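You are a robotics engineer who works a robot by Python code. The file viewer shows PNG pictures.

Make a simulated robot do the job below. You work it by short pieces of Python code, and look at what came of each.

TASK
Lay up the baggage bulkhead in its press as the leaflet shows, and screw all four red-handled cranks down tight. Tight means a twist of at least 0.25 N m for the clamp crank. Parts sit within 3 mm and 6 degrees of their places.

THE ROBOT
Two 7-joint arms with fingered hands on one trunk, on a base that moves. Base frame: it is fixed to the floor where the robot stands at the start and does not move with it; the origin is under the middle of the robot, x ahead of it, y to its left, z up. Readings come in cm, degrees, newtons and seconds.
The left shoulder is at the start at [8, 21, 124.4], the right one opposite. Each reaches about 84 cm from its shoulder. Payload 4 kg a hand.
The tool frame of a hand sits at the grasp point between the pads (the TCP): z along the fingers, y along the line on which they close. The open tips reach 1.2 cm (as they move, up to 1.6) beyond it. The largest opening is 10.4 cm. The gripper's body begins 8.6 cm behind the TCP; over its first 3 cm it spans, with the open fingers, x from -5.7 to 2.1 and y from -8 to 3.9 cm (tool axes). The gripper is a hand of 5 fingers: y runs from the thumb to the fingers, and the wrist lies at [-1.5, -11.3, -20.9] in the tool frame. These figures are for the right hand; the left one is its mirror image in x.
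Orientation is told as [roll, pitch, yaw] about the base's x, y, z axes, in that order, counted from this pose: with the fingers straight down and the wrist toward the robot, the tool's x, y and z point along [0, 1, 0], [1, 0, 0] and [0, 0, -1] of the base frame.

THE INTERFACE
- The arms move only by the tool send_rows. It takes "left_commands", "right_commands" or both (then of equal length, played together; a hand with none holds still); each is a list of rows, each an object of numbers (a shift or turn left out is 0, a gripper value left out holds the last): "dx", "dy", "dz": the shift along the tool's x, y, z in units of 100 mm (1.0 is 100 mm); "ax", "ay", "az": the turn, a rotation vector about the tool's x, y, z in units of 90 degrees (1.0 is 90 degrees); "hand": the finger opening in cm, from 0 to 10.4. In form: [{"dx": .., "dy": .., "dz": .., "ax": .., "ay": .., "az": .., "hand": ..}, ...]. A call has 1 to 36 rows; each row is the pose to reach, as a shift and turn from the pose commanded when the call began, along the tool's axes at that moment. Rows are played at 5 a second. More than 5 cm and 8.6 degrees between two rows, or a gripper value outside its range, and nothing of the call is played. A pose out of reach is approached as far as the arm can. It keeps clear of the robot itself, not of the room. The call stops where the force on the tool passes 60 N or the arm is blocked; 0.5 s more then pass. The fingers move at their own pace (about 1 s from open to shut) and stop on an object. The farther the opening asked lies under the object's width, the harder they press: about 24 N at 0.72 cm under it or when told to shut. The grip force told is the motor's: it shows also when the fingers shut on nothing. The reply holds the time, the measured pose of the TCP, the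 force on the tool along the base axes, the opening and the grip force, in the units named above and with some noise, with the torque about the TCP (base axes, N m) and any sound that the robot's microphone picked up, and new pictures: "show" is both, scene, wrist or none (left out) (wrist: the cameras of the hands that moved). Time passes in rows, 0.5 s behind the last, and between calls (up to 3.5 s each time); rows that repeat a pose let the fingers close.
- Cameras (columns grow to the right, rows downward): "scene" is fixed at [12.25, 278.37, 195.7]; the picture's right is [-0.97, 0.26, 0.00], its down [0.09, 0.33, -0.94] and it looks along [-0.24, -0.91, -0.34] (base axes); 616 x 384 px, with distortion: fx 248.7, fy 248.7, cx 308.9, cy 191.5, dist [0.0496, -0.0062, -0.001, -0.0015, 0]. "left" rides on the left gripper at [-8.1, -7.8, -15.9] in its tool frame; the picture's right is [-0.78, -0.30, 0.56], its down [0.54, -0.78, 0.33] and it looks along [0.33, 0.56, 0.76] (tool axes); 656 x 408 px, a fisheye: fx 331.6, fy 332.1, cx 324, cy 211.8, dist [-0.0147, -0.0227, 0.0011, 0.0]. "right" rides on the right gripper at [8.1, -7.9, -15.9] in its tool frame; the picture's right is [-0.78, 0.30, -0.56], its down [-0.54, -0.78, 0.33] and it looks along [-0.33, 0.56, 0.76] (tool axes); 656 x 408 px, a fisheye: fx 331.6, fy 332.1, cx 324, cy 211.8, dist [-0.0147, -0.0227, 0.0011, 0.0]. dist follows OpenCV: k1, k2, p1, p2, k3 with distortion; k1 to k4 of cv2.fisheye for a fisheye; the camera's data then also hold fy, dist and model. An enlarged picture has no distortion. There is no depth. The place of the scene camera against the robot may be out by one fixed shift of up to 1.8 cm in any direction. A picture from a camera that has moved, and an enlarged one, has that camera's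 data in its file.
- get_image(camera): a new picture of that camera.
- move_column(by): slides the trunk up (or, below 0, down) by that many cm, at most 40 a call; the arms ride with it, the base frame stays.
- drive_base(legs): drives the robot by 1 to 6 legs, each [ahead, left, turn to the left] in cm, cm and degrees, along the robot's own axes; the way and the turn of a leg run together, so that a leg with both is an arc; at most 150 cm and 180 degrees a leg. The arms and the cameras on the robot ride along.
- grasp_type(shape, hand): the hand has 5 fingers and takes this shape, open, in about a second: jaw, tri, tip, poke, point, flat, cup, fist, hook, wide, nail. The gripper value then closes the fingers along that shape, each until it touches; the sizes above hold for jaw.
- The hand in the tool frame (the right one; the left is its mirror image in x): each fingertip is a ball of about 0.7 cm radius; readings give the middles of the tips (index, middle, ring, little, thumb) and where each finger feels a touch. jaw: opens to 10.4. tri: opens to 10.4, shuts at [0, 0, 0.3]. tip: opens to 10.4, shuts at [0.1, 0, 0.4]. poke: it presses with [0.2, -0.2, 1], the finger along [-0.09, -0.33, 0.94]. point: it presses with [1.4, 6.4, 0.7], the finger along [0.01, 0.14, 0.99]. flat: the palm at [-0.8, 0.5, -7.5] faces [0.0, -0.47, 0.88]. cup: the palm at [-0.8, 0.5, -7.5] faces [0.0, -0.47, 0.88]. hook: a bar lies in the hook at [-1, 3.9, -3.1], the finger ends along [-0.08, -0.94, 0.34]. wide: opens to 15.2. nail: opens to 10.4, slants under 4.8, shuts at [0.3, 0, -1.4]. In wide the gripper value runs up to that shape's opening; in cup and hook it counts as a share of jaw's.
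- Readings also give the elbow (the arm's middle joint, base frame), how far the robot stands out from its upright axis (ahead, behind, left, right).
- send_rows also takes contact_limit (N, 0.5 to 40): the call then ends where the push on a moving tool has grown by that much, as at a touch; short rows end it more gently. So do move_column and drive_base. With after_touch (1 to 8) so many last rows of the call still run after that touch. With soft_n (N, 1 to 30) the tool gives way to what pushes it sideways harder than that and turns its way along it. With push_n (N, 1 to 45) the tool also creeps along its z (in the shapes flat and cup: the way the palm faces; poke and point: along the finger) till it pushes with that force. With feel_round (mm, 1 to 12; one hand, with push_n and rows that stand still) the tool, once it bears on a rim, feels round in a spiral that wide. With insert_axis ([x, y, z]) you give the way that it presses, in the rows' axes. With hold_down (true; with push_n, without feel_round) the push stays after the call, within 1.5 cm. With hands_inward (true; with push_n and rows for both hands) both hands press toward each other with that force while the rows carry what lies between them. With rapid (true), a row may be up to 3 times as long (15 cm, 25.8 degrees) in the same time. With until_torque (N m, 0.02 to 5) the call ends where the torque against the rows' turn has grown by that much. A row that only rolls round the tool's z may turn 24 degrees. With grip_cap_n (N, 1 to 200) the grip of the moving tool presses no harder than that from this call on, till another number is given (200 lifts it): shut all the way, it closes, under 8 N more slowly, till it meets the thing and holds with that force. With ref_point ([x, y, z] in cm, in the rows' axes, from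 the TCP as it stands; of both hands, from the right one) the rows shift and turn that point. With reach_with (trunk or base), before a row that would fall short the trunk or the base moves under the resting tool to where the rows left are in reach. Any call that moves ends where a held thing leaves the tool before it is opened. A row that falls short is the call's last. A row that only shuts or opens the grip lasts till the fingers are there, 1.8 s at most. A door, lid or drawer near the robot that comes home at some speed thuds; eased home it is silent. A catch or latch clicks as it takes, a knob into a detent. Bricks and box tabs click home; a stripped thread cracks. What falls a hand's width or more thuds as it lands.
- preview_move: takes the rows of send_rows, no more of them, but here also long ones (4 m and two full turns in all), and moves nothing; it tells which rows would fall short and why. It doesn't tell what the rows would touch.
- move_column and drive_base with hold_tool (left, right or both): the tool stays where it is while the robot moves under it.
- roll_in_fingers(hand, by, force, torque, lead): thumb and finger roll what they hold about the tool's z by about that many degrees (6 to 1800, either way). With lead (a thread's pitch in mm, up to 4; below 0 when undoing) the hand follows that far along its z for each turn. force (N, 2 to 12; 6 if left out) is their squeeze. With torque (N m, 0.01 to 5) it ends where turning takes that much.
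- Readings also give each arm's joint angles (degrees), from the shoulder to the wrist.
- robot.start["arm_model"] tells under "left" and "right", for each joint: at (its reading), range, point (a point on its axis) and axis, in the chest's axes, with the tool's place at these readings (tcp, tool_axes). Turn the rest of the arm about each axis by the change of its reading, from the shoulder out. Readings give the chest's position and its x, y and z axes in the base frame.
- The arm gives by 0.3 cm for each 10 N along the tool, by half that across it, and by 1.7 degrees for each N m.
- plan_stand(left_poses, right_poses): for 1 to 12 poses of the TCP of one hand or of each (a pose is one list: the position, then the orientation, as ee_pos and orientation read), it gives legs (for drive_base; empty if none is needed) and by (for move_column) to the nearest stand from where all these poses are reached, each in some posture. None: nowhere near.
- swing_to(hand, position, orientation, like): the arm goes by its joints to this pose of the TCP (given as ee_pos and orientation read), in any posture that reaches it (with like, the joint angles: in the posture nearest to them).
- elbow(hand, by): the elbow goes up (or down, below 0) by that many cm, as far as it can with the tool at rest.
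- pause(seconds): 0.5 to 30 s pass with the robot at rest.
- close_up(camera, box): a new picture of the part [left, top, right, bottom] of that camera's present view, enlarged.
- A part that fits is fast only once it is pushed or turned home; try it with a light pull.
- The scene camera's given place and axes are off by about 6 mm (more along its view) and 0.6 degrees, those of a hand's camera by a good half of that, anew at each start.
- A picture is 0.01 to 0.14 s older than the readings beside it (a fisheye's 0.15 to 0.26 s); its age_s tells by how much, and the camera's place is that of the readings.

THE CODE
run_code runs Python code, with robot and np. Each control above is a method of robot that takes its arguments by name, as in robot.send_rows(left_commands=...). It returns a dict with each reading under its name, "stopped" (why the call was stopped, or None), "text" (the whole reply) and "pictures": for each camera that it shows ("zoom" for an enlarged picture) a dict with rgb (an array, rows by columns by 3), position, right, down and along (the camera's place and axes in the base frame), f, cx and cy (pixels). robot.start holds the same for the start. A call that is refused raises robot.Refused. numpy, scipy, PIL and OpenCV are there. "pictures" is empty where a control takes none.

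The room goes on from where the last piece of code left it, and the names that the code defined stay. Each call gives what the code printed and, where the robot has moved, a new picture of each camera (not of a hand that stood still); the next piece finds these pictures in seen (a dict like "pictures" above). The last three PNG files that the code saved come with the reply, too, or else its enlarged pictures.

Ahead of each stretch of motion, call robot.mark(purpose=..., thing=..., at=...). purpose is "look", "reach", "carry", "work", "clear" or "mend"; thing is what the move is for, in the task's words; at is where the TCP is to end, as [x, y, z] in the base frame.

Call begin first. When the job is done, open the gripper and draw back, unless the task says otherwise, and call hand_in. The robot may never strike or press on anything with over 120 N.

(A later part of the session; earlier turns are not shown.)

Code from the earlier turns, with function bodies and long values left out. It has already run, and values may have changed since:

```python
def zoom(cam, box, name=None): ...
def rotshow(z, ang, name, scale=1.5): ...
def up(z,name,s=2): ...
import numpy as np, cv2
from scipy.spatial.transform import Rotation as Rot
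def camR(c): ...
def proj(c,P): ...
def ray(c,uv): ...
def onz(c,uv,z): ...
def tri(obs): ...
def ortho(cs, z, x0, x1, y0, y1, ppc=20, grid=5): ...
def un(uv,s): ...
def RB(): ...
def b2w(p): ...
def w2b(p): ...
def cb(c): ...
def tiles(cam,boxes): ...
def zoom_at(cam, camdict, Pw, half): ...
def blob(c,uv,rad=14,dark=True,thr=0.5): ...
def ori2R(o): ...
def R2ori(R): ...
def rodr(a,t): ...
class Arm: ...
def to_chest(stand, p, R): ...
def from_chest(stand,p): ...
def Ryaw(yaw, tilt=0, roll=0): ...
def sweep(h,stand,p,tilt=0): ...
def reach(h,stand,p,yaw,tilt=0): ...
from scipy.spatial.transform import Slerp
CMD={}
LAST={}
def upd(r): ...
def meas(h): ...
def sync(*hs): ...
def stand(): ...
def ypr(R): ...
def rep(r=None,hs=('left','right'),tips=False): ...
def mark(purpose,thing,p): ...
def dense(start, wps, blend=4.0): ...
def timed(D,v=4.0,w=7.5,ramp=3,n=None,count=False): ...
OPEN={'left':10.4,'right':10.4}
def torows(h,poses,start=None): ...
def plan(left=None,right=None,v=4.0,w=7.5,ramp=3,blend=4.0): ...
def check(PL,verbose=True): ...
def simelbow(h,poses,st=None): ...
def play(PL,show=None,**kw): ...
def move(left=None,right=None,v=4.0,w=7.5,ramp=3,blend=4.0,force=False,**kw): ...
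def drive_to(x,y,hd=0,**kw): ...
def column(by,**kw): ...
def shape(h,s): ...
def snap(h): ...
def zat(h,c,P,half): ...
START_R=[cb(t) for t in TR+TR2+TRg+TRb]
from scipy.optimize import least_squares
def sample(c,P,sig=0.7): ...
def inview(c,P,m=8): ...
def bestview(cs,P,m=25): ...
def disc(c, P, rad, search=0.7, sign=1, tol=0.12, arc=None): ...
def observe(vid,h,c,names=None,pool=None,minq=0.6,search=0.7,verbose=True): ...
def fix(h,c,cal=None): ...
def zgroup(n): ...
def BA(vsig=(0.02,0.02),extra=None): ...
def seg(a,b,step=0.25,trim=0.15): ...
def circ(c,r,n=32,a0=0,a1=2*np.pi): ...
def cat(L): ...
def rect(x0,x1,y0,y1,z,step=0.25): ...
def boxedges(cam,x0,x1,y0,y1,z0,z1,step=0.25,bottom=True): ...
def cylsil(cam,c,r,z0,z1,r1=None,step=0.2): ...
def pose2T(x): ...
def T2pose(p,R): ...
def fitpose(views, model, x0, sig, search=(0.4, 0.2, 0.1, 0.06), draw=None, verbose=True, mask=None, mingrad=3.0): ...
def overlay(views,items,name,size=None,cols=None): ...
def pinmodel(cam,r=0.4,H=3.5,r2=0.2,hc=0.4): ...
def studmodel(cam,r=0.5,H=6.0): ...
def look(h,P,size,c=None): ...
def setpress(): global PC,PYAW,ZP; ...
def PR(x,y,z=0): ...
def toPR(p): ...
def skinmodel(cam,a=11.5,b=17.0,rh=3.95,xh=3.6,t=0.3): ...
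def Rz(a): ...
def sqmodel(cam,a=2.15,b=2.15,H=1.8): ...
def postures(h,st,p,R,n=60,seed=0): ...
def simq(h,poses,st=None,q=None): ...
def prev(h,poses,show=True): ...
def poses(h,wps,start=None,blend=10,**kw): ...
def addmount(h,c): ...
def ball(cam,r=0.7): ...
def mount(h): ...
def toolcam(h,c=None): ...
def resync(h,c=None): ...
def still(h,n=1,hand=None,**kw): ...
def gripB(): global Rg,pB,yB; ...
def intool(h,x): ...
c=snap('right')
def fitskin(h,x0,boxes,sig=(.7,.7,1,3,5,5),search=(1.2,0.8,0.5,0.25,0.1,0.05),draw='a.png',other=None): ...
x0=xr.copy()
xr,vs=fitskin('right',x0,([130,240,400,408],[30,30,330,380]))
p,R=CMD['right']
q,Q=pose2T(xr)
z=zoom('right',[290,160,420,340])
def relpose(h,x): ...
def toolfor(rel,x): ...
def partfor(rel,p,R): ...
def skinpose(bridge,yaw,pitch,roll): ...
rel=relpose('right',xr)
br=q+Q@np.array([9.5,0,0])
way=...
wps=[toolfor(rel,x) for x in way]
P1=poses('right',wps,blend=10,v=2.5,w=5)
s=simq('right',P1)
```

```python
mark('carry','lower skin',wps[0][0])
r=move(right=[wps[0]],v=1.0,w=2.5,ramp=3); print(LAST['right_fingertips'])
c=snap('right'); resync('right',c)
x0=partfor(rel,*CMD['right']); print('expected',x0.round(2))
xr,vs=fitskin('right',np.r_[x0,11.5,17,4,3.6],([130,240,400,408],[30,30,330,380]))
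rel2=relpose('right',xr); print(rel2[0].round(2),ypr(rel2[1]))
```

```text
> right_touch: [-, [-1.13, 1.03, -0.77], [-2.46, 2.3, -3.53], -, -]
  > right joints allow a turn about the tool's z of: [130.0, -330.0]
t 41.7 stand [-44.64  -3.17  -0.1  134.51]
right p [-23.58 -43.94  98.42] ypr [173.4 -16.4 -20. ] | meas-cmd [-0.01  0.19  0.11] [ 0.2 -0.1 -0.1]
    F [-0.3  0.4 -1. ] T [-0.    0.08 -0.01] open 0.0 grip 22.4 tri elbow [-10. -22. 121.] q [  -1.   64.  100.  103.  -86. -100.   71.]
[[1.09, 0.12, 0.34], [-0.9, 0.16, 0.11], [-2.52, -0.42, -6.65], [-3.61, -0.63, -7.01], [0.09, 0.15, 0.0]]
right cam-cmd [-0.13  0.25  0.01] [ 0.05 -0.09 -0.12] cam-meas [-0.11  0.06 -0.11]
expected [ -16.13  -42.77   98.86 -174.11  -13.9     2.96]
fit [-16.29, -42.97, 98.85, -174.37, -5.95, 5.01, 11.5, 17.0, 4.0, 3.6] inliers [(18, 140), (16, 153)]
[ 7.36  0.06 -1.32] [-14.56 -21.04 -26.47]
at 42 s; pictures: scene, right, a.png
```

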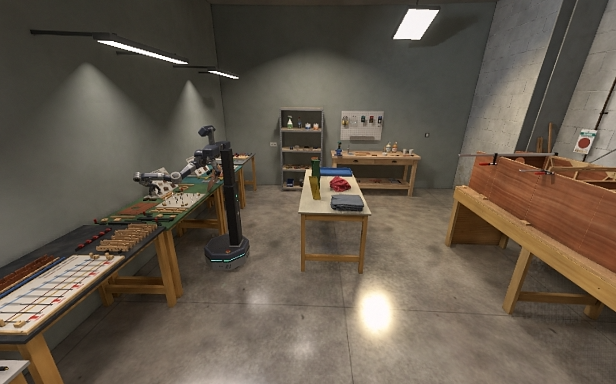

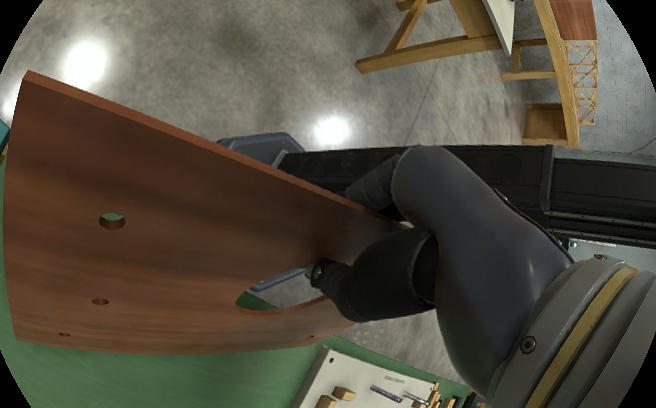

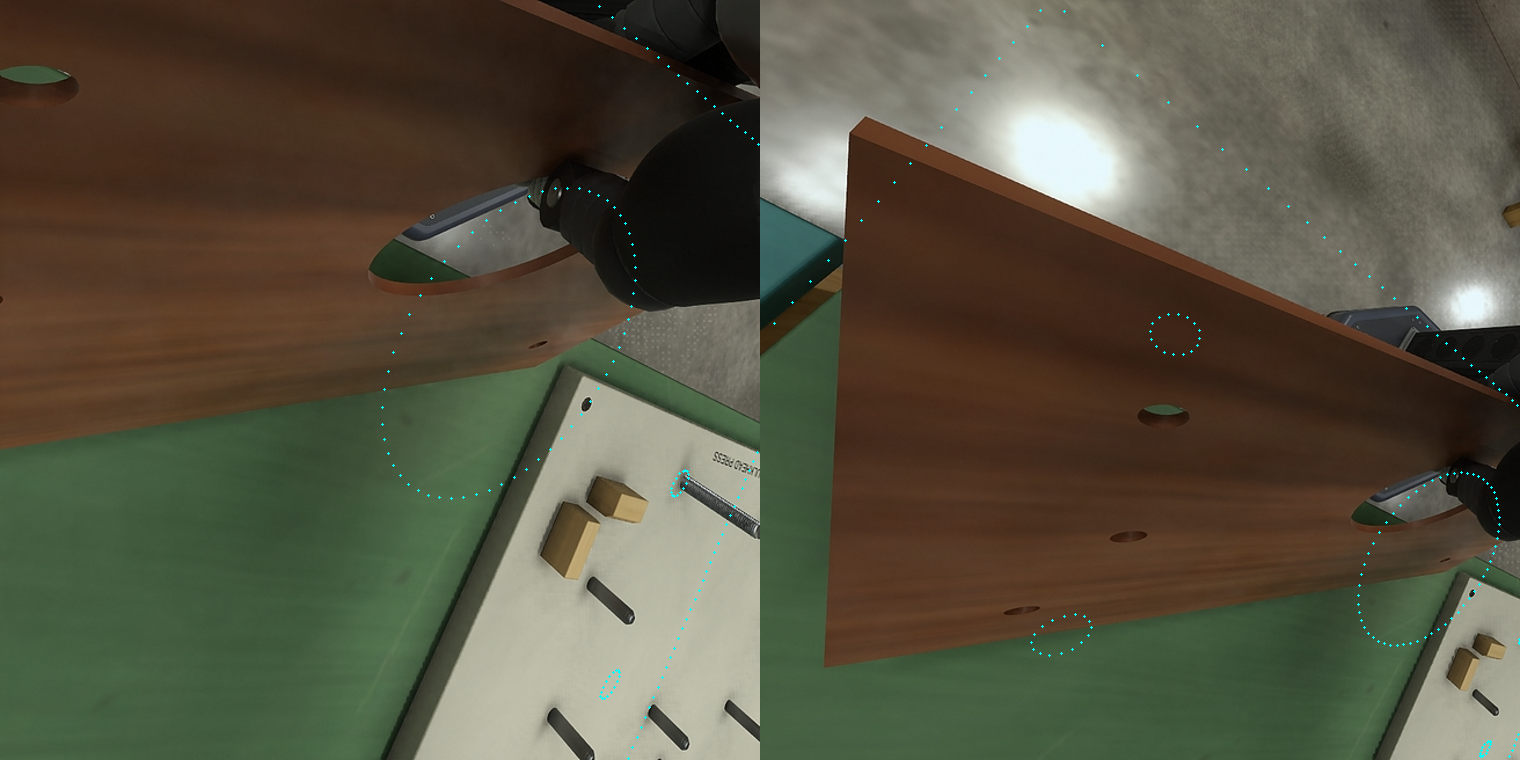

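```python
def pnp(c,pts,x0):
    def f(x):
        q,Q=pose2T(x); return np.concatenate([proj(c,q+Q@np.array(a,float))-b for a,b in pts])
    s=least_squares(f,x0); print('pnp',s.x.round(2),np.abs(s.fun).max().round(1)); return s.x
cf=fix('right',c)
x0=pnp(cf,[((11.5,17,0),(23,76)),((-11.5,17,0),(15,340)),((7.25,12.75,0),(112,221)),((0,11.4,0),(100,301)),((-7.25,12.75,0),(64,334)),((-7.25,-12.75,0),(310,337))],[-18,-43,92,180,-50,0])
xr,vs=fitskin('right',np.r_[x0,11.5,17,4,3.6],([130,240,400,408],[10,50,330,380]),search=(0.3,0.15,0.08))
p,R=CMD['right']; q,Q=pose2T(xr)
for i in range(5): print('tip',i,(Q.T@(p+R@np.array(LAST['right_fingertips'][i])-q)).round(2))
for t in LAST['right_touch']:
    if t: print('touch',(Q.T@(p+R@np.array(t)-q)).round(2))
for a in (11.5,-11.5):
    for b in (17,-17): print((a,b),(q+Q@np.array([a,b,-.3])).round(1))
z=zoom('left',[190,0,300,70]); up(z,'b.png',1.5)
z=zoom('scene',[188,168,216,196]); up(z,'c.png')
```

```text
pnp [-19.62 -42.53  93.85 190.8  -48.63   9.71] 0.4
fit [-19.6, -42.52, 93.84, 190.91, -48.74, 9.57, 11.5, 17.0, 4.0, 3.6] inliers [(137, 201), (180, 396)]
tip 0 [ 5.79  1.29 -1.1 ]
tip 1 [ 6.25 -0.36 -0.06]
tip 2 [12.39  0.51  3.14]
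tip 3 [12.76 -0.23  3.97]
tip 4 [ 6.23  0.52 -0.52]
touch [ 7.42 -0.67 -0.4 ]
touch [10.6  -1.53  0.02]
(11.5, 17) [-22.  -60.1 104.2]
(11.5, -17) [-32.5 -28.  100.4]
(-11.5, 17) [ -7.1 -57.2  86.9]
(-11.5, -17) [-17.6 -25.1  83.1]
at 42 s; pictures: a.png, b.png, c.png
```

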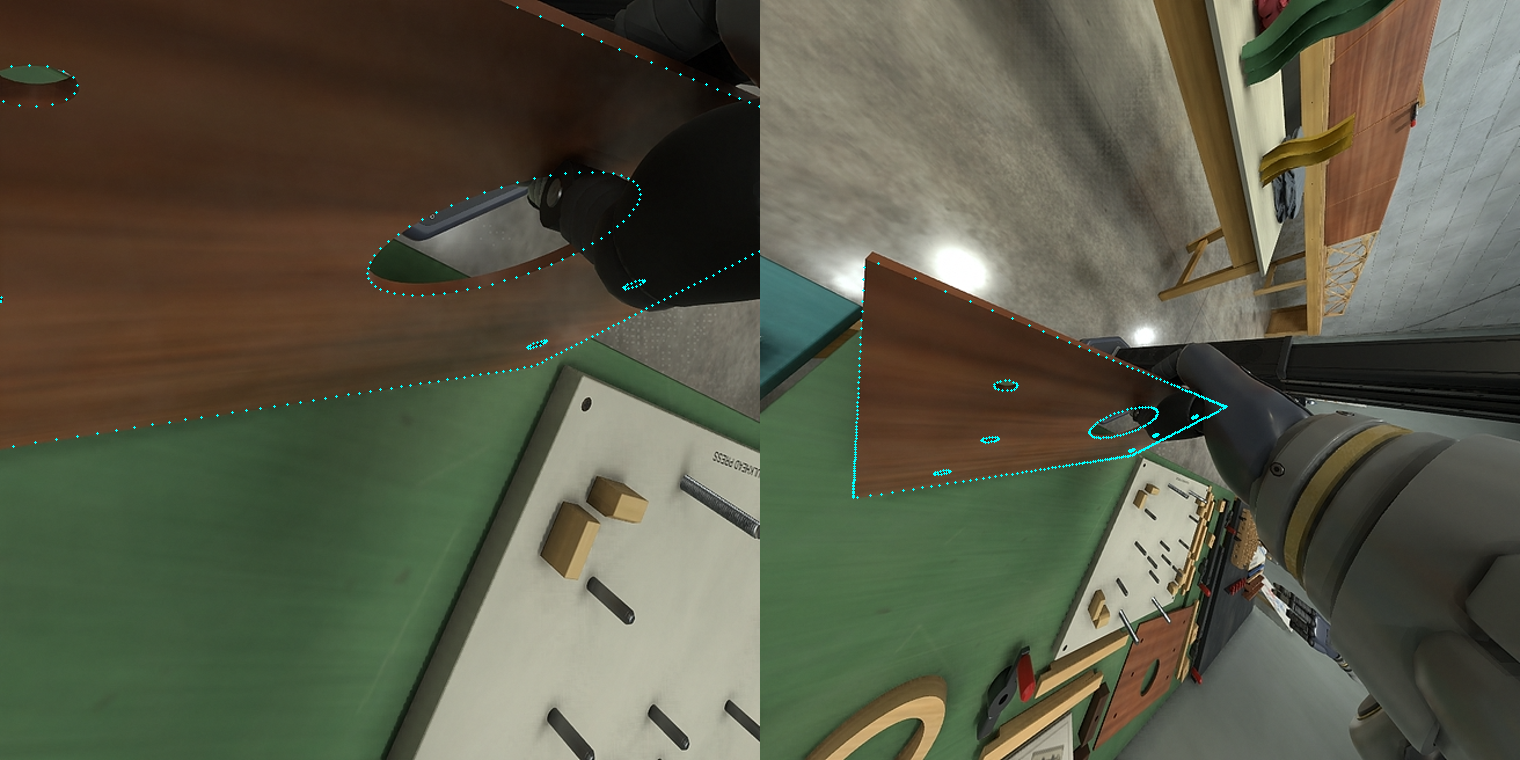

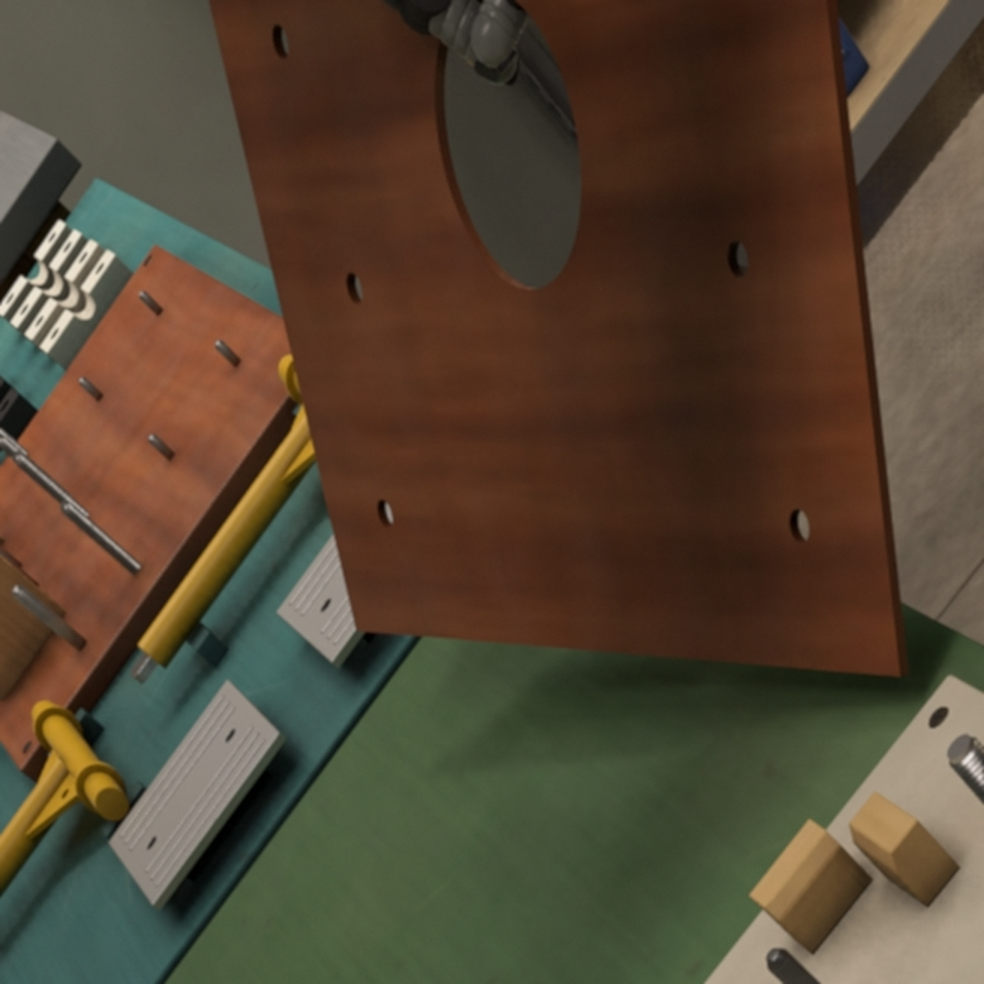

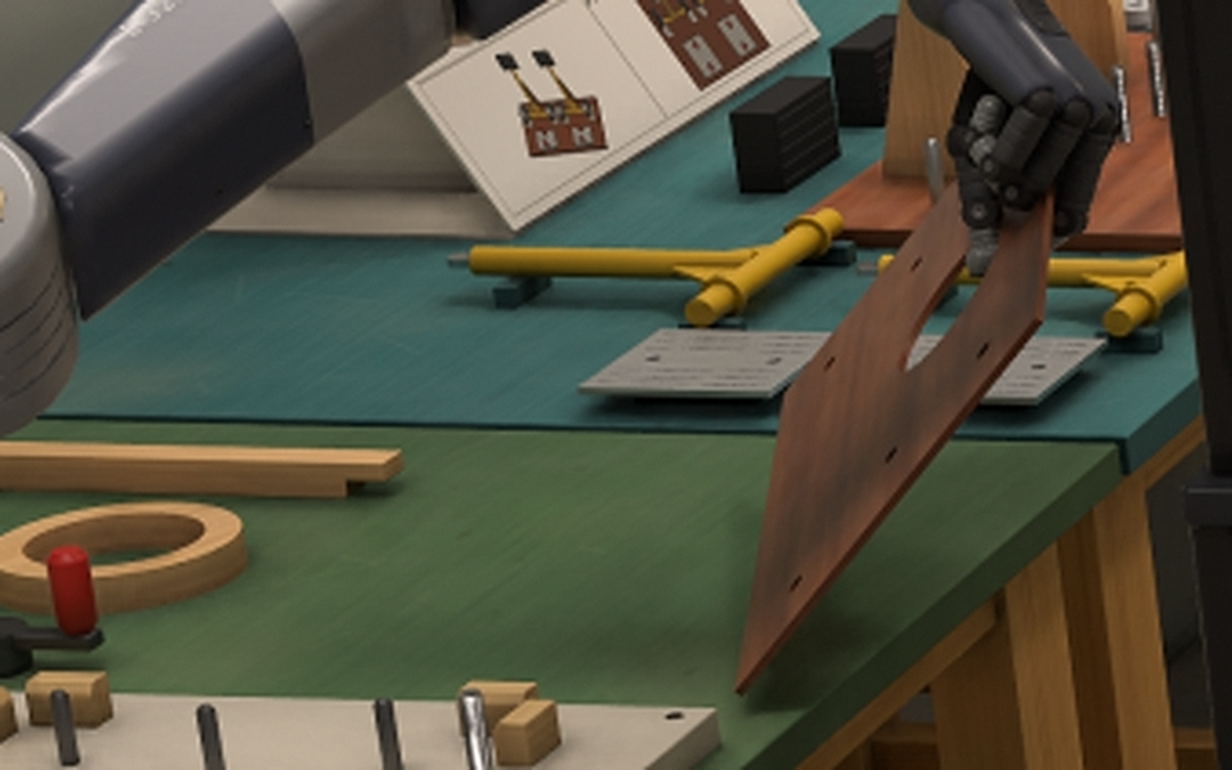

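```python
rel=relpose('right',xr); p0,Rc=CMD['right']; Sp=np.array([7.45,-0.5,-0.3]); S_t=rel[1].T@(Sp-rel[0]); print('S in tool',S_t.round(2))
def turn(a,p): return (np.array(p,float),Rz(a)@Rc)
S1=PR(-7.25+14.7*np.cos(np.radians(49)),1.7,3.5+14.7*np.sin(np.radians(49))); Rend=Rz(165)@Rc; pend=S1-Rend@S_t; print(pend)
wps=[turn(0,p0+[2,0,6]),turn(40,[-13,-38,107.5]),turn(100,[0,-22,107.5]),turn(160,[pend[0]+1,0,107.5]),turn(165,pend+[0,0,3.5])]
P1=poses('right',wps,blend=8,v=2.5,w=5); print(len(P1))
for dz in (0,6):
    st=list(stand()); st[3]+=dz
    s=simq('right',P1,st); print(s[::4].round(0)); print(s[-1].round(0))
prev('right',P1)
for x in P1[::4]:
    q,Q=pose2T(partfor(rel,x[0],x[1])); print([(q+Q@np.array([-11.5,b,-.3])).round(0).tolist() for b in (17,-17)])
```

```text
S in tool [-1.04  0.88 -0.88]
[ 1.43102209  2.37145983 97.6461233 ]
38
[[ -10.  -22.  122.   15.    0.   -1.   64.   99.  103.  -87. -100.   71.]
 [  -9.  -18.  125.    9.    0.   -9.   70.   90.  104.  -96. -106.   66.]
 [ -11.  -12.  125.    9.    0.  -20.   71.   87.  102.  -99. -106.   60.]
 [ -14.   -8.  125.   10.    0.  -32.   72.   84.   99. -100. -105.   55.]
 [ -17.   -4.  125.   12.    0.  -42.   72.   82.   93.  -99. -103.   52.]
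 [ -20.   -1.  125.   14.    0.  -49.   72.   80.   86.  -99. -101.   47.]
 [ -23.    1.  125.   17.    0.  -57.   72.   78.   80.  -98.  -98.   42.]
 [ -26.    2.  125.   20.    0.  -64.   72.   76.   75.  -96.  -95.   36.]
 [ -29.    3.  125.   24.    0.  -70.   73.   74.   68.  -94.  -91.   30.]
 [ -30.    3.  123.   31.    0.  -73.   68.   76.   60.  -90.  -84.   30.]]
[-31.   3. 123.  32.   0. -73.  68.  76.  60. -90. -83.  30.]
[[ -11.  -22.  126.   21.    0.   -2.   59.  106.   97.  -80.  -94.   76.]
 [ -10.  -18.  128.   15.    0.  -10.   65.   98.  100.  -88. -100.   71.]
 [ -12.  -12.  129.   15.    0.  -21.   66.   95.   99.  -91. -100.   65.]
 [ -14.   -8.  129.   16.    0.  -33.   67.   92.   96.  -93.  -99.   60.]
 [ -18.   -4.  129.   18.    0.  -42.   67.   90.   90.  -94.  -97.   57.]
 [ -20.   -2.  129.   20.    0.  -50.   68.   87.   83.  -94.  -95.   52.]
 [ -23.    0.  129.   23.    0.  -57.   68.   84.   77.  -94.  -92.   47.]
 [ -27.    2.  129.   26.    0.  -65.   68.   82.   72.  -94.  -89.   41.]
 [ -29.    3.  129.   30.    0.  -70.   68.   80.   65.  -93.  -85.   35.]
 [ -30.    2.  127.   35.    0.  -72.   64.   80.   55.  -90.  -78.   35.]]
[-30.   2. 127.  35.   0. -72.  64.  80.  54. -90. -77.  36.]
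['every row is in reach']
[[-7.0, -57.0, 88.0], [-17.0, -25.0, 84.0]]
[[-0.0, -52.0, 94.0], [-17.0, -23.0, 90.0]]
[[6.0, -42.0, 95.0], [-19.0, -20.0, 91.0]]
[[10.0, -30.0, 96.0], [-21.0, -18.0, 92.0]]
[[12.0, -18.0, 96.0], [-22.0, -18.0, 92.0]]
[[11.0, -7.0, 96.0], [-21.0, -18.0, 92.0]]
[[7.0, 2.0, 96.0], [-20.0, -19.0, 92.0]]
[[1.0, 11.0, 96.0], [-17.0, -18.0, 92.0]]
[[-6.0, 16.0, 96.0], [-13.0, -17.0, 92.0]]
[[-11.0, 19.0, 90.0], [-9.0, -14.0, 87.0]]
at 42 s; pictures: scene
```

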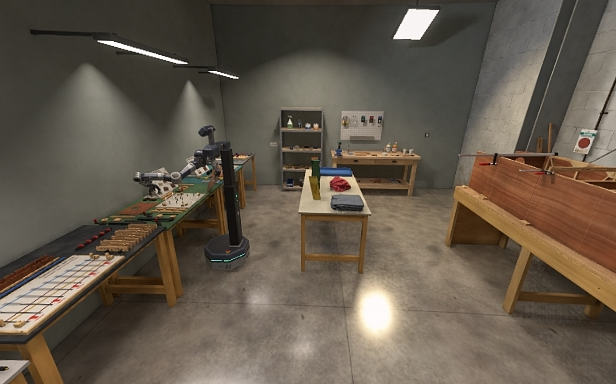

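```python
wps=[turn(0,p0+[2,0,6.5]),turn(40,[-13,-38,108]),turn(100,[0,-22,108]),turn(160,[pend[0]+1,0,108]),turn(165,pend+[0,0,6.5])]
mark('carry','lower skin',wps[-1][0])
r=move(right=wps,blend=8,v=2.6,w=5.4,ramp=4); print(LAST['right_fingertips'])
c=snap('right'); resync('right',c)
x0=partfor(rel,*CMD['right']); print('expected',x0.round(2))
xr,vs=fitskin('right',np.r_[x0,11.5,17,4,3.6],([130,240,400,408],[10,50,330,380]))
```

```text
> right_touch: [[0.84, 1.6, -5.36], [-1.29, 1.21, -0.92], [-2.48, 2.31, -3.51], -, -]
  > right joints allow a turn about the tool's z of: [50.0, -140.0]
t 50.2 stand [-44.64  -3.17  -0.1  134.2 ]
right p [  1.59   2.21 104.33] ypr [-21.6 -16.4 -19.8] | meas-cmd [ 0.16 -0.16  0.18] [ 0.1 -0.  -0.1]
    F [ 0.2 -0.2 -1.8] T [-0.01 -0.06  0.04] open 0.0 grip 21.9 tri elbow [-31.   4. 127.] q [ -75.   76.   83.   62. -100.  -81.   28.]
[[0.95, 0.06, 0.35], [-1.0, 0.12, 0.18], [-2.52, -0.42, -6.65], [-3.61, -0.63, -7.01], [-0.02, 0.32, -0.08]]
right cam-cmd [ 0.16 -0.18  0.08] [-0.04  0.01 -0.09] cam-meas [ 0.   -0.02 -0.11]
expected [ -2.72   1.94  99.75  -4.14 -48.73   9.51]
fit [-2.5, 1.93, 99.79, -5.06, -49.26, 8.23, 11.5, 17.0, 4.0, 3.6] inliers [(153, 205), (159, 396)]
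at 50 s; pictures: scene, right, a.png
```

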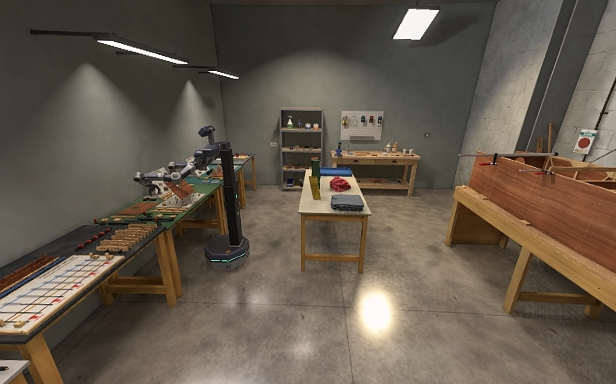

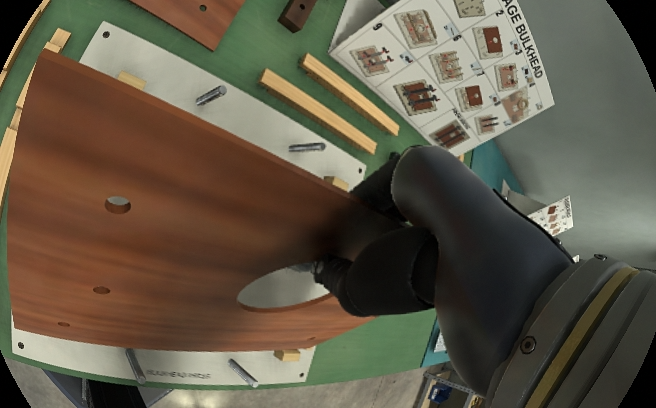

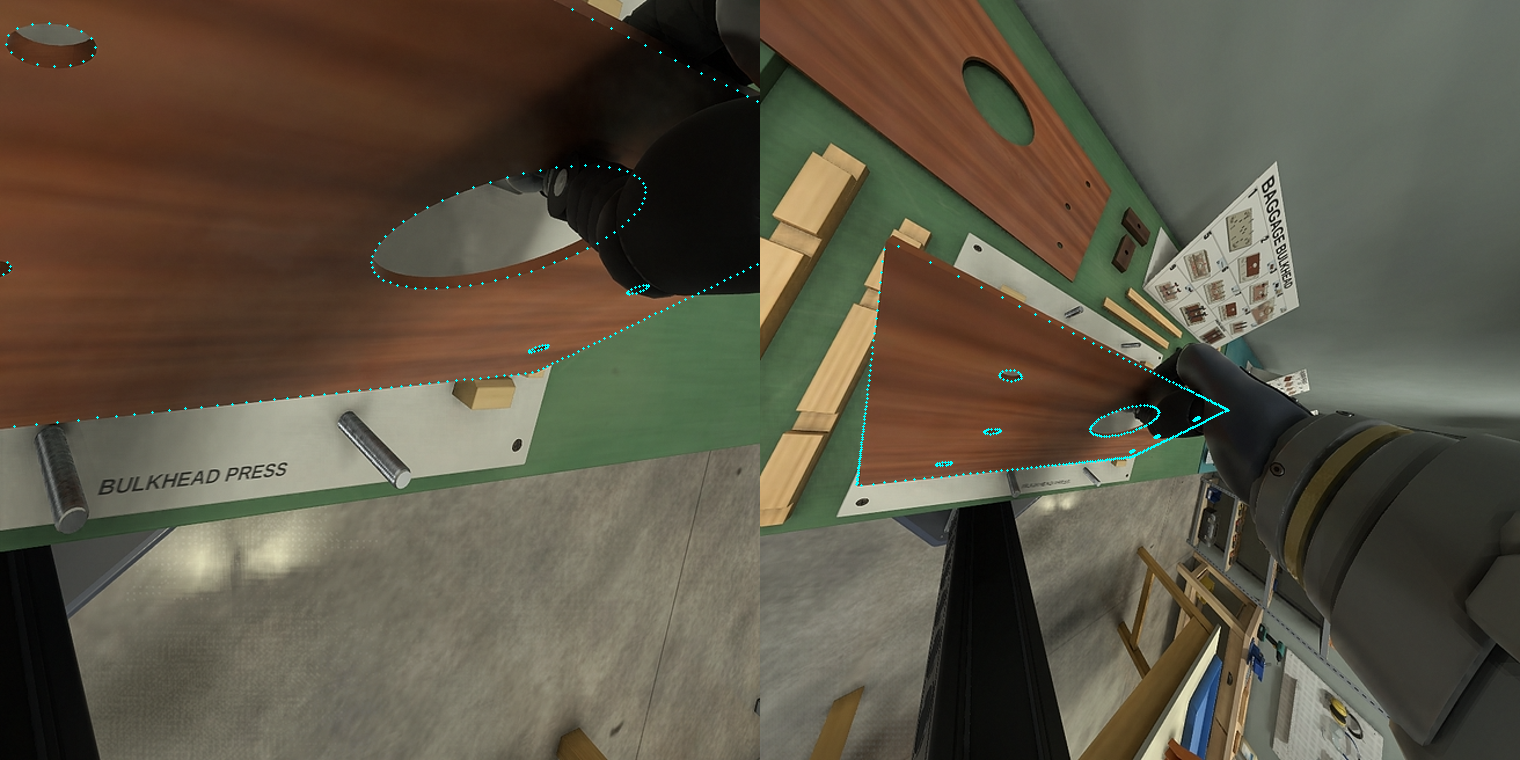

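```python
observe('R3','right',c,names=['sNL','sFL','sNR','sFR','A_NR','A_MR','D1','D2'])
EX=lambda x,P: np.array([(P['B_FR'][2]-82.29)/0.04])
D=BA(vsig=(0.05,0.08),extra=EX); setpress()
xr,vs=fitskin('right',xr,([130,240,400,408],[10,50,330,380]),search=(0.3,0.15,0.08),draw=None)
q,Q=pose2T(xr)
for a in (11.5,-11.5):
    for b in (17,-17): print((a,b),toPR(q+Q@np.array([a,b,-.3])).round(1))
n=Q[:,2]
for pin in [(-7.25,12.75),(-7.25,-12.75),(0,11.4),(0,-11.4)]:
    P=PR(*pin,3.5); dz=((q-0.3*n-P)@n)/n[2]; print(pin,'drop',round(dz,2),'at',(Q.T@(P+[0,0,dz]-q)).round(2))
def fences():
    ortho([fix('right',v) for v in START_R],ZP+2.0,-14,15,8,22,ppc=45,grid=1).save('a.png')
fences()
```

```text
R3 5 sNL [0.29 0.3 ] r0.41 q1.00; sFL [0.24 0.32] r0.41 q1.00; sNR [0.33 0.42] r0.41 q1.00; sFR [0.22 0.43] r0.41 q1.00; A_NR [0.24 0.34] r0.49 q1.00
L [-0.103  0.161  0.171  0.167  0.167 -0.083] [0.05 0.04 0.06 0.07 0.06 0.08]
R [-0.052  0.089 -0.022 -0.043  0.277  0.189] [0.06 0.04 0.06 0.06 0.06 0.07]
{'L0': (0.006, [-0.01, -0.02, 0.02, 0.04, -0.01, 0.03]), 'R0': (0.007, [0.01, -0.0, -0.05, -0.07, -0.0, 0.03]), 'L1': (0.004, [0.0, 0.01, -0.02, -0.02, 0.04, 0.03]), 'R1': (0.004, [-0.01, 0.01, 0.04, 0.05, -0.01, -0.06]), 'L2': (0.004, [0.0, 0.02, 0.0, -0.01, -0.02, -0.06]), 'R2': (0.001, [-0.0, -0.0, 0.0, -0.04, 0.02, 0.01]), 'R3': (0.005, [0.0, -0.0, 0.0, 0.06, 0.01, 0.03])}
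{'A_FL': 83.59, 'A_FR': 82.54, 'A_ML': 83.54, 'A_MR': 82.6, 'A_NL': 83.64, 'A_NR': 82.55, 'bar': 84.36, 'blk': 83.84, 'crank': 83.96, 'plate': 83.75, 'skinB': 82.29}
press [-0.12  -0.373] -0.175 83.754
fit [-2.56, 1.86, 99.64, -5.07, -49.28, 8.25, 11.5, 17.0, 4.0, 3.6] inliers [(151, 205), (159, 396)]
(11.5, 17) [ 4.8 18.5 26. ]
(11.5, -17) [  5.7 -15.3  22.8]
(-11.5, 17) [-10.1  19.8   8.6]
(-11.5, -17) [ -9.3 -14.    5.4]
(-7.25, 12.75) drop 7.57 at [-7.36 10.13 -0.3 ]
(-7.25, -12.75) drop 4.44 at [ -8.31 -15.54  -0.3 ]
(0, 11.4) drop 15.93 at [ 3.77  9.4  -0.3 ]
(0, -11.4) drop 13.14 at [  2.92 -13.55  -0.3 ]
at 50 s; pictures: a.png
```

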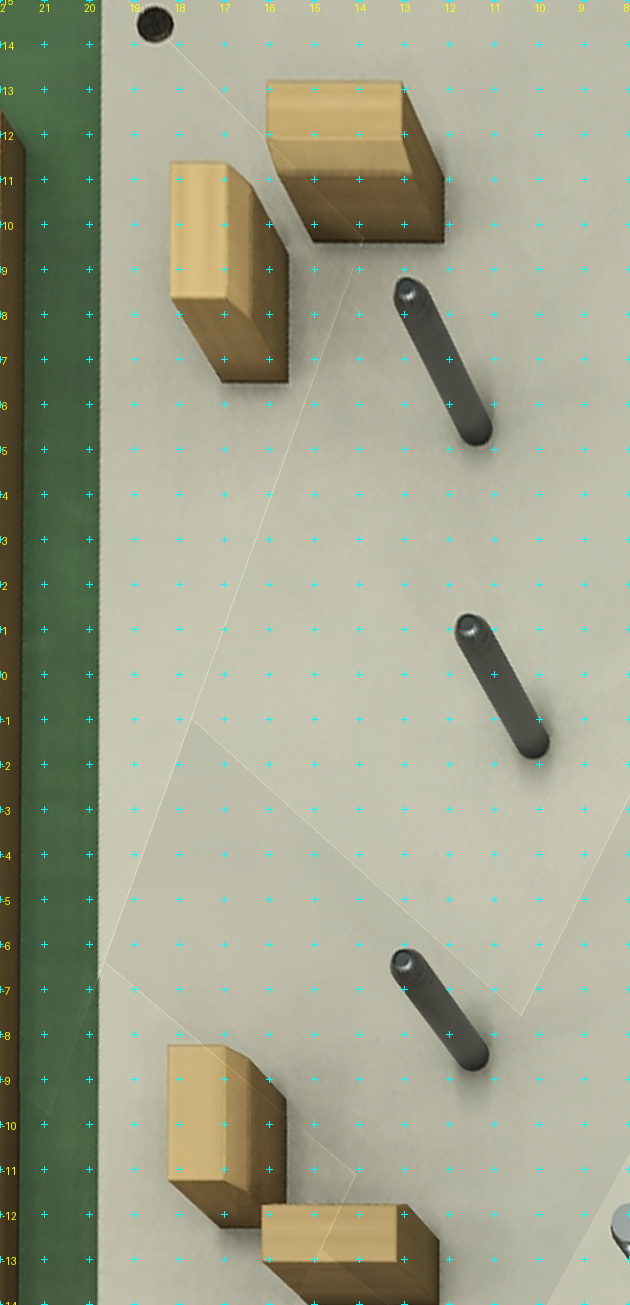

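```python
p0,Rc=CMD['right']; Snow=toPR(p0+Rc@S_t); print(Snow)
Rv=Ryaw(-3); sl=Slerp([0,1],Rot.from_matrix([Rc,Rv])); CROOK=np.array([0,-1.4,-2.1])
def arcpose(th,f,y):
    R=sl(f).as_matrix(); ref=S_t*(1-f)+CROOK*f; S=PR(-7.25+14.9*np.cos(np.radians(th)),y,3.5+14.9*np.sin(np.radians(th))); return (S-R@ref,R)
a0=arcpose(48,0,Snow[1]); print(p0,a0[0])
wps=[arcpose(th,f,Snow[1]*(1-f)+2.5*f) for th,f in [(43,0.3),(37,0.6),(31,0.85),(25,1.0)]]
for w in wps: print(w[0].round(1),ypr(w[1]))
prev('right',poses('right',[a0]+wps))
mark('carry','lower skin',wps[-1][0])
r=move(right=[a0],v=1.0,ramp=3); print(LAST['right_fingertips'])
r=move(right=wps,v=1.0,w=2.5,ramp=2,blend=1,grip_cap_n=7); print(LAST['right_fingertips'])
c=snap('right'); resync('right',c)
```

```text
[ 2.55305383  1.50475965 21.34906406]
[  1.59032143   2.19192159 104.22339783] [ 1.75731286  2.19141298 97.44719168]
[ 3.2  2.  96.1] [-15.35 -12.18 -13.28]
[ 4.8  1.9 94.5] [-9.67 -7.31 -7.22]
[ 6.4  1.9 93. ] [-5.39 -2.84 -2.6 ]
[ 7.5  2.  91.5] [-3. -0.  0.]
['every row is in reach']
  > right_touch: [[0.9, 1.64, -5.29], [-1.09, 2.46, -4.72], [-2.49, 2.2, -3.43], -, [0.44, -0.13, -1.76]]
  > right joints allow a turn about the tool's z of: [40.0, -130.0]
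t 52.5 stand [-44.64  -3.17  -0.1  134.44]
right p [ 1.61  2.23 97.54] ypr [-21.8 -16.7 -20.4] | meas-cmd [-0.14  0.04  0.09] [-0.3  0.5 -0. ]
    F [0.2 1.2 1.6] T [-0.21  0.24 -0.06] open 0.0 grip 21.7 tri elbow [-30.   3. 123.] q [-73.  69.  86.  56. -97. -76.  34.]
[[1.02, 0.19, 0.29], [-0.93, 0.02, 0.08], [-2.53, -0.45, -6.64], [-3.61, -0.63, -7.01], [0.08, 0.39, -0.1]]
  > right_touch: [[1.09, 2.0, -3.71], -, [-2.74, 1.66, -2.98], -, [0.14, -1.68, -2.74]]
  > right joints allow a turn about the tool's z of: [80.0, -130.0]
t 55.5 stand [-44.64  -3.18  -0.1  134.49]
right p [ 7.51  1.93 91.52] ypr [-3.3 -0.3 -0.1] | meas-cmd [-0.03 -0.11  0.07] [-0.1  0.3 -0.3]
    F [-0.9 -1.  -0.6] T [-0.28  0.16 -0.1 ] open 0.0 grip 6.6 tri elbow [-34.   1. 119.] q [-78.  59.  95.  70. -68. -39.   9.]
[[1.07, 1.22, 0.64], [-0.88, 0.08, 0.29], [-2.46, -0.48, -6.6], [-3.69, -0.62, -7.02], [-0.07, -1.29, 0.34]]
right cam-cmd [-0.13  0.02  0.03] [-0.14  0.38 -0.2 ] cam-meas [-0.09  0.13 -0.04]
at 56 s; pictures: scene, right
```

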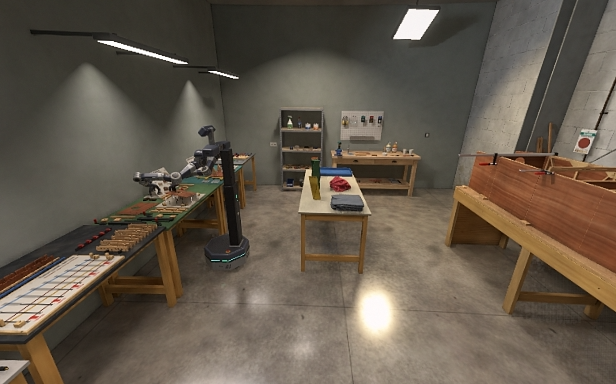

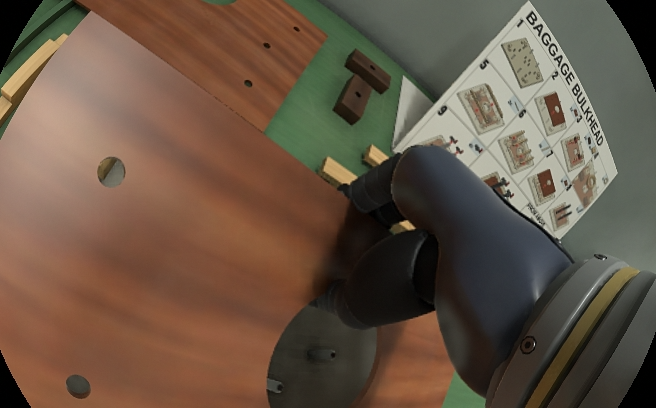

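```python
cf=fix('right',c)
x0=pnp(cf,[((7.25,12.75,0),(111,171)),((0,11.4,0),(78,387)),((11.5,17,0),(84,8)),((3.6,4,0),(267,368))],[0,1,91,0,-24,5])
xr,vs=fitskin('right',np.r_[x0,11.5,17,4,3.6],([130,240,400,408],[40,30,330,380]),search=(1.0,0.6,0.3,0.15,0.08))
def skinrep(x):
    p,R=CMD['right']; q,Q=pose2T(x)
    for i in (0,1,4): print('tip',i,(Q.T@(p+R@np.array(LAST['right_fingertips'][i])-q)).round(2),toPR(p+R@np.array(LAST['right_fingertips'][i])).round(2))
    print('corners',[toPR(q+Q@np.array([a,b,-.3])).round(1).tolist() for a in (11.5,-11.5) for b in (17,-17)])
    n=Q[:,2]
    for pin in [(-7.25,12.75),(-7.25,-12.75),(0,11.4),(0,-11.4),(7.25,12.75),(7.25,-12.75)]:
        P=PR(*pin,3.5); dz=((q-0.3*n-P)@n)/n[2]; print(pin,'drop',round(dz,2),'at',(Q.T@(P+[0,0,dz]-q)).round(2))
skinrep(xr)
z=zoom('left',[200,20,440,200]); up(z,'b.png',1.6)
```

```text
pnp [ -1.89   0.5   92.35   2.01 -18.21  12.83] 5.9
fit [-1.44, 0.42, 92.23, 3.82, -14.35, 14.5, 11.5, 17.0, 4.0, 3.6] inliers [(51, 72), (102, 117)]
tip 0 [ 9.61  0.91 -4.27] [8.8  3.45 7.08]
tip 1 [ 8.37 -0.66 -3.15] [7.56 1.56 7.44]
tip 4 [ 7.14  0.35 -3.13] [6.23 2.45 7.4 ]
corners [[7.7, 18.0, 15.2], [12.1, -14.7, 6.9], [-14.6, 16.4, 9.5], [-10.2, -16.2, 1.2]]
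(-7.25, 12.75) drop 6.65 at [-4.51 12.67 -0.3 ]
(-7.25, -12.75) drop -0.59 at [ -8.03 -13.6   -0.3 ]
(0, 11.4) drop 7.99 at [ 2.73 10.76 -0.3 ]
(0, -11.4) drop 1.51 at [ -0.41 -12.73  -0.3 ]
(7.25, 12.75) drop 10.08 at [10.35 11.63 -0.3 ]
(7.25, -12.75) drop 2.84 at [  6.83 -14.65  -0.3 ]
at 56 s; pictures: a.png, b.png
```

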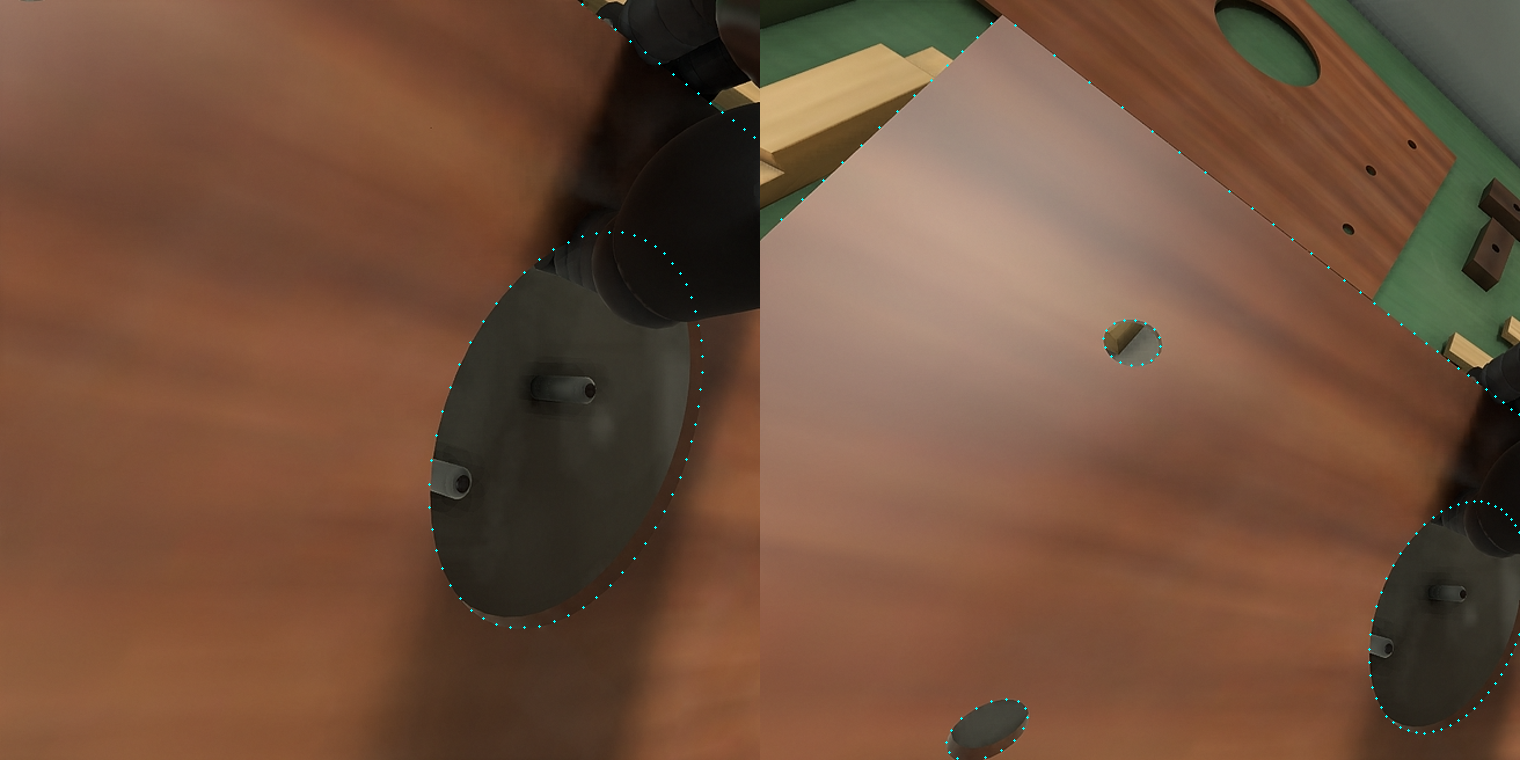

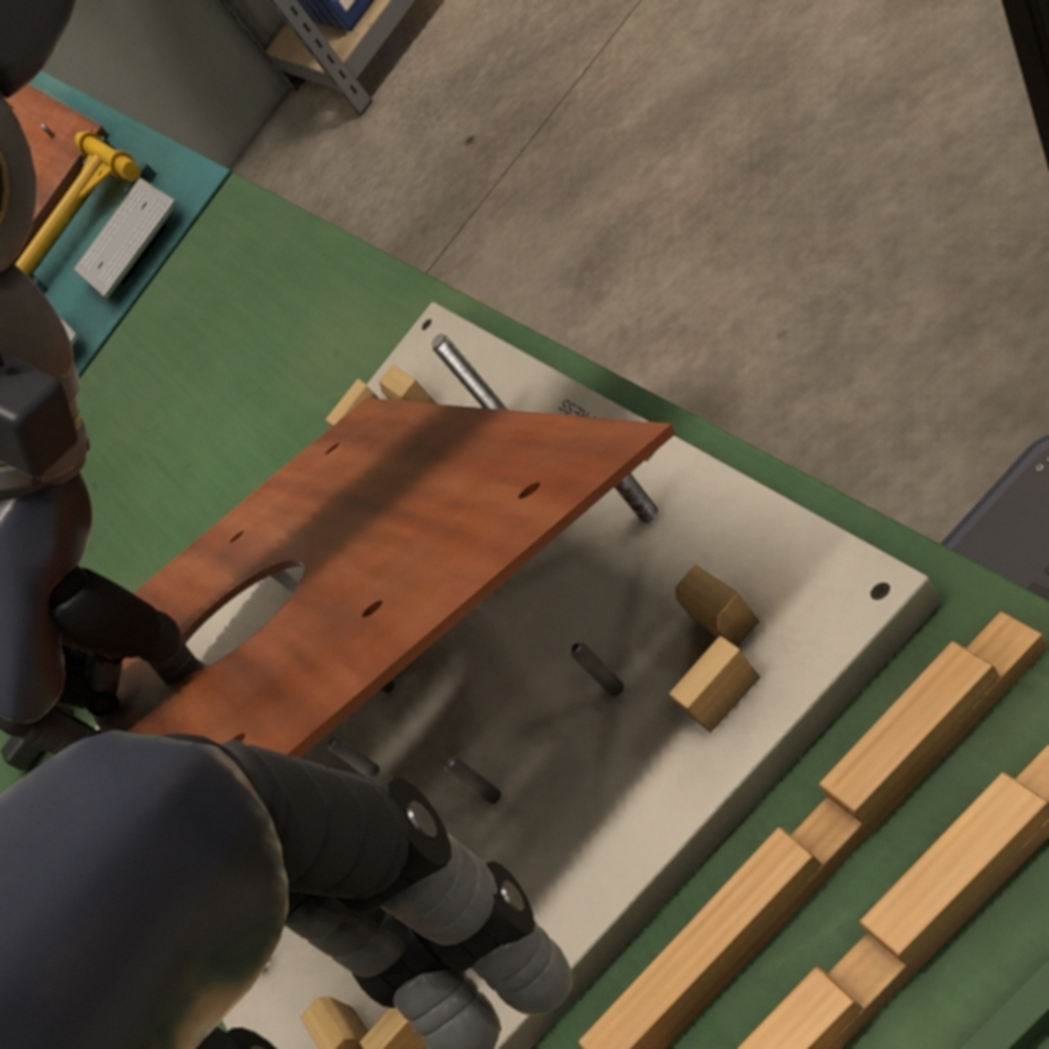

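```python
lib8=r'''
def quant(poses,o0):
    # opening steps of at least 0.35
    O=[(q[2] if len(q)>2 else None) for q in poses]; last=o0
    for i in range(len(O)):
        if O[i] is None: O[i]=last
        last=O[i]
    out=[]; cur=o0
    for i,q in enumerate(poses):
        j=i
        while j+1<len(O) and abs(O[j+1]-O[i])<0.35 and (O[j+1]-O[j])*(O[i]-cur)>=0: j+=1
        end=(j+1==len(O)) or (O[j+1]-O[j])*(O[i]-cur)<0
        t=O[j] if end else O[i]
        if abs(t-cur)>=0.35 or (end and abs(t-cur)>0.12 and abs(O[j]-O[i])<1e-9): cur=t
        out.append((q[0],q[1],cur))
    return out
_plan0=plan
def plan(left=None,right=None,v=4.0,w=7.5,ramp=3,blend=4.0):
    PL=_plan0(left,right,v,w,ramp,blend); return {h:quant(PL[h],OPEN[h]) for h in PL}
'''
open('lib.py','a').write(lib8); exec(lib8)
OPEN['right']=1.1
wps=[(PR(8.7,2.3,5.8),Ryaw(-1.5),1.8),(PR(9.1,2.3,3.8),Ryaw(0),2.5)]
PL=plan(right=wps,v=0.5,ramp=2,blend=0.5); print([round(x[2],2) for x in PL['right']])
mark('carry','lower skin',wps[-1][0])
r=move(right=wps,v=0.5,ramp=2,blend=0.5); print(LAST['right_fingertips'])
c=snap('right'); resync('right',c); cl=snap('left')
vl=look('left',PR(0,0,5),20,cl)
xr,vs=fitskin('right',np.r_[*PR(-0.3,1.2,4.8),3,-4,2,11.5,17,4,3.6],([130,240,400,408],[40,60,330,380]),search=(2,1.5,1.0,0.6,0.3,0.15,0.08),other=[vl]); skinrep(xr)
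```

```text
[1.1, 1.1, 1.47, 1.47, 1.47, 1.93, 1.93, 2.5, 2.5, 2.5]
  > right_touch: [[0.87, 2.21, -1.12], [-0.95, 2.24, -1.05], -, -, [-0.01, -1.65, -0.79]]
  > right joints allow a turn about the tool's z of: [60.0, -110.0]
t 58.0 stand [-44.64  -3.17  -0.1  134.4 ]
right p [ 9.17  2.   87.45] ypr [ 0.4  0.3 -0. ] | meas-cmd [ 0.18  0.1  -0.1 ] [ 0.  -0.3  0.4]
    F [ 0.7  0.1 -0.3] T [ 0.04  0.02 -0.03] open 2.4 grip 3.1 tri elbow [-31.   0. 118.] q [-73.  56.  95.  62. -65. -33.   6.]
[[0.75, 1.99, 0.32], [-0.94, 1.39, 0.34], [-2.5, -0.68, -6.06], [-3.57, -0.81, -6.58], [-0.07, -1.81, 0.21]]
right cam-cmd [ 0.09  0.04 -0.12] [-0.05 -0.19  0.42] cam-meas [-0.09 -0.06 -0.02]
fit [0.03, 0.67, 87.87, 3.4, -4.23, -0.39, 11.5, 17.0, 4.0, 3.6] inliers [(22, 79), (41, 124), (182, 396)]
tip 0 [11.05  1.39 -1.56] [11.17  3.11  3.37]
tip 1 [10.36 -0.27 -1.54] [10.59  1.42  3.34]
tip 4 [ 7.23  0.76 -1.18] [7.38 2.25 3.46]
corners [[10.6, 18.7, 4.5], [12.7, -15.2, 4.8], [-12.3, 17.3, 2.8], [-10.2, -16.6, 3.1]]
(-7.25, 12.75) drop -0.26 at [-6.7  12.14 -0.3 ]
(-7.25, -12.75) drop -0.21 at [ -8.28 -13.31  -0.3 ]
(0, 11.4) drop 0.28 at [ 0.47 10.35 -0.3 ]
(0, -11.4) drop 0.33 at [ -0.94 -12.41  -0.3 ]
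(7.25, 12.75) drop 0.81 at [ 7.81 11.24 -0.3 ]
(7.25, -12.75) drop 0.87 at [  6.23 -14.21  -0.3 ]
at 58 s; pictures: scene, right, a.png
```

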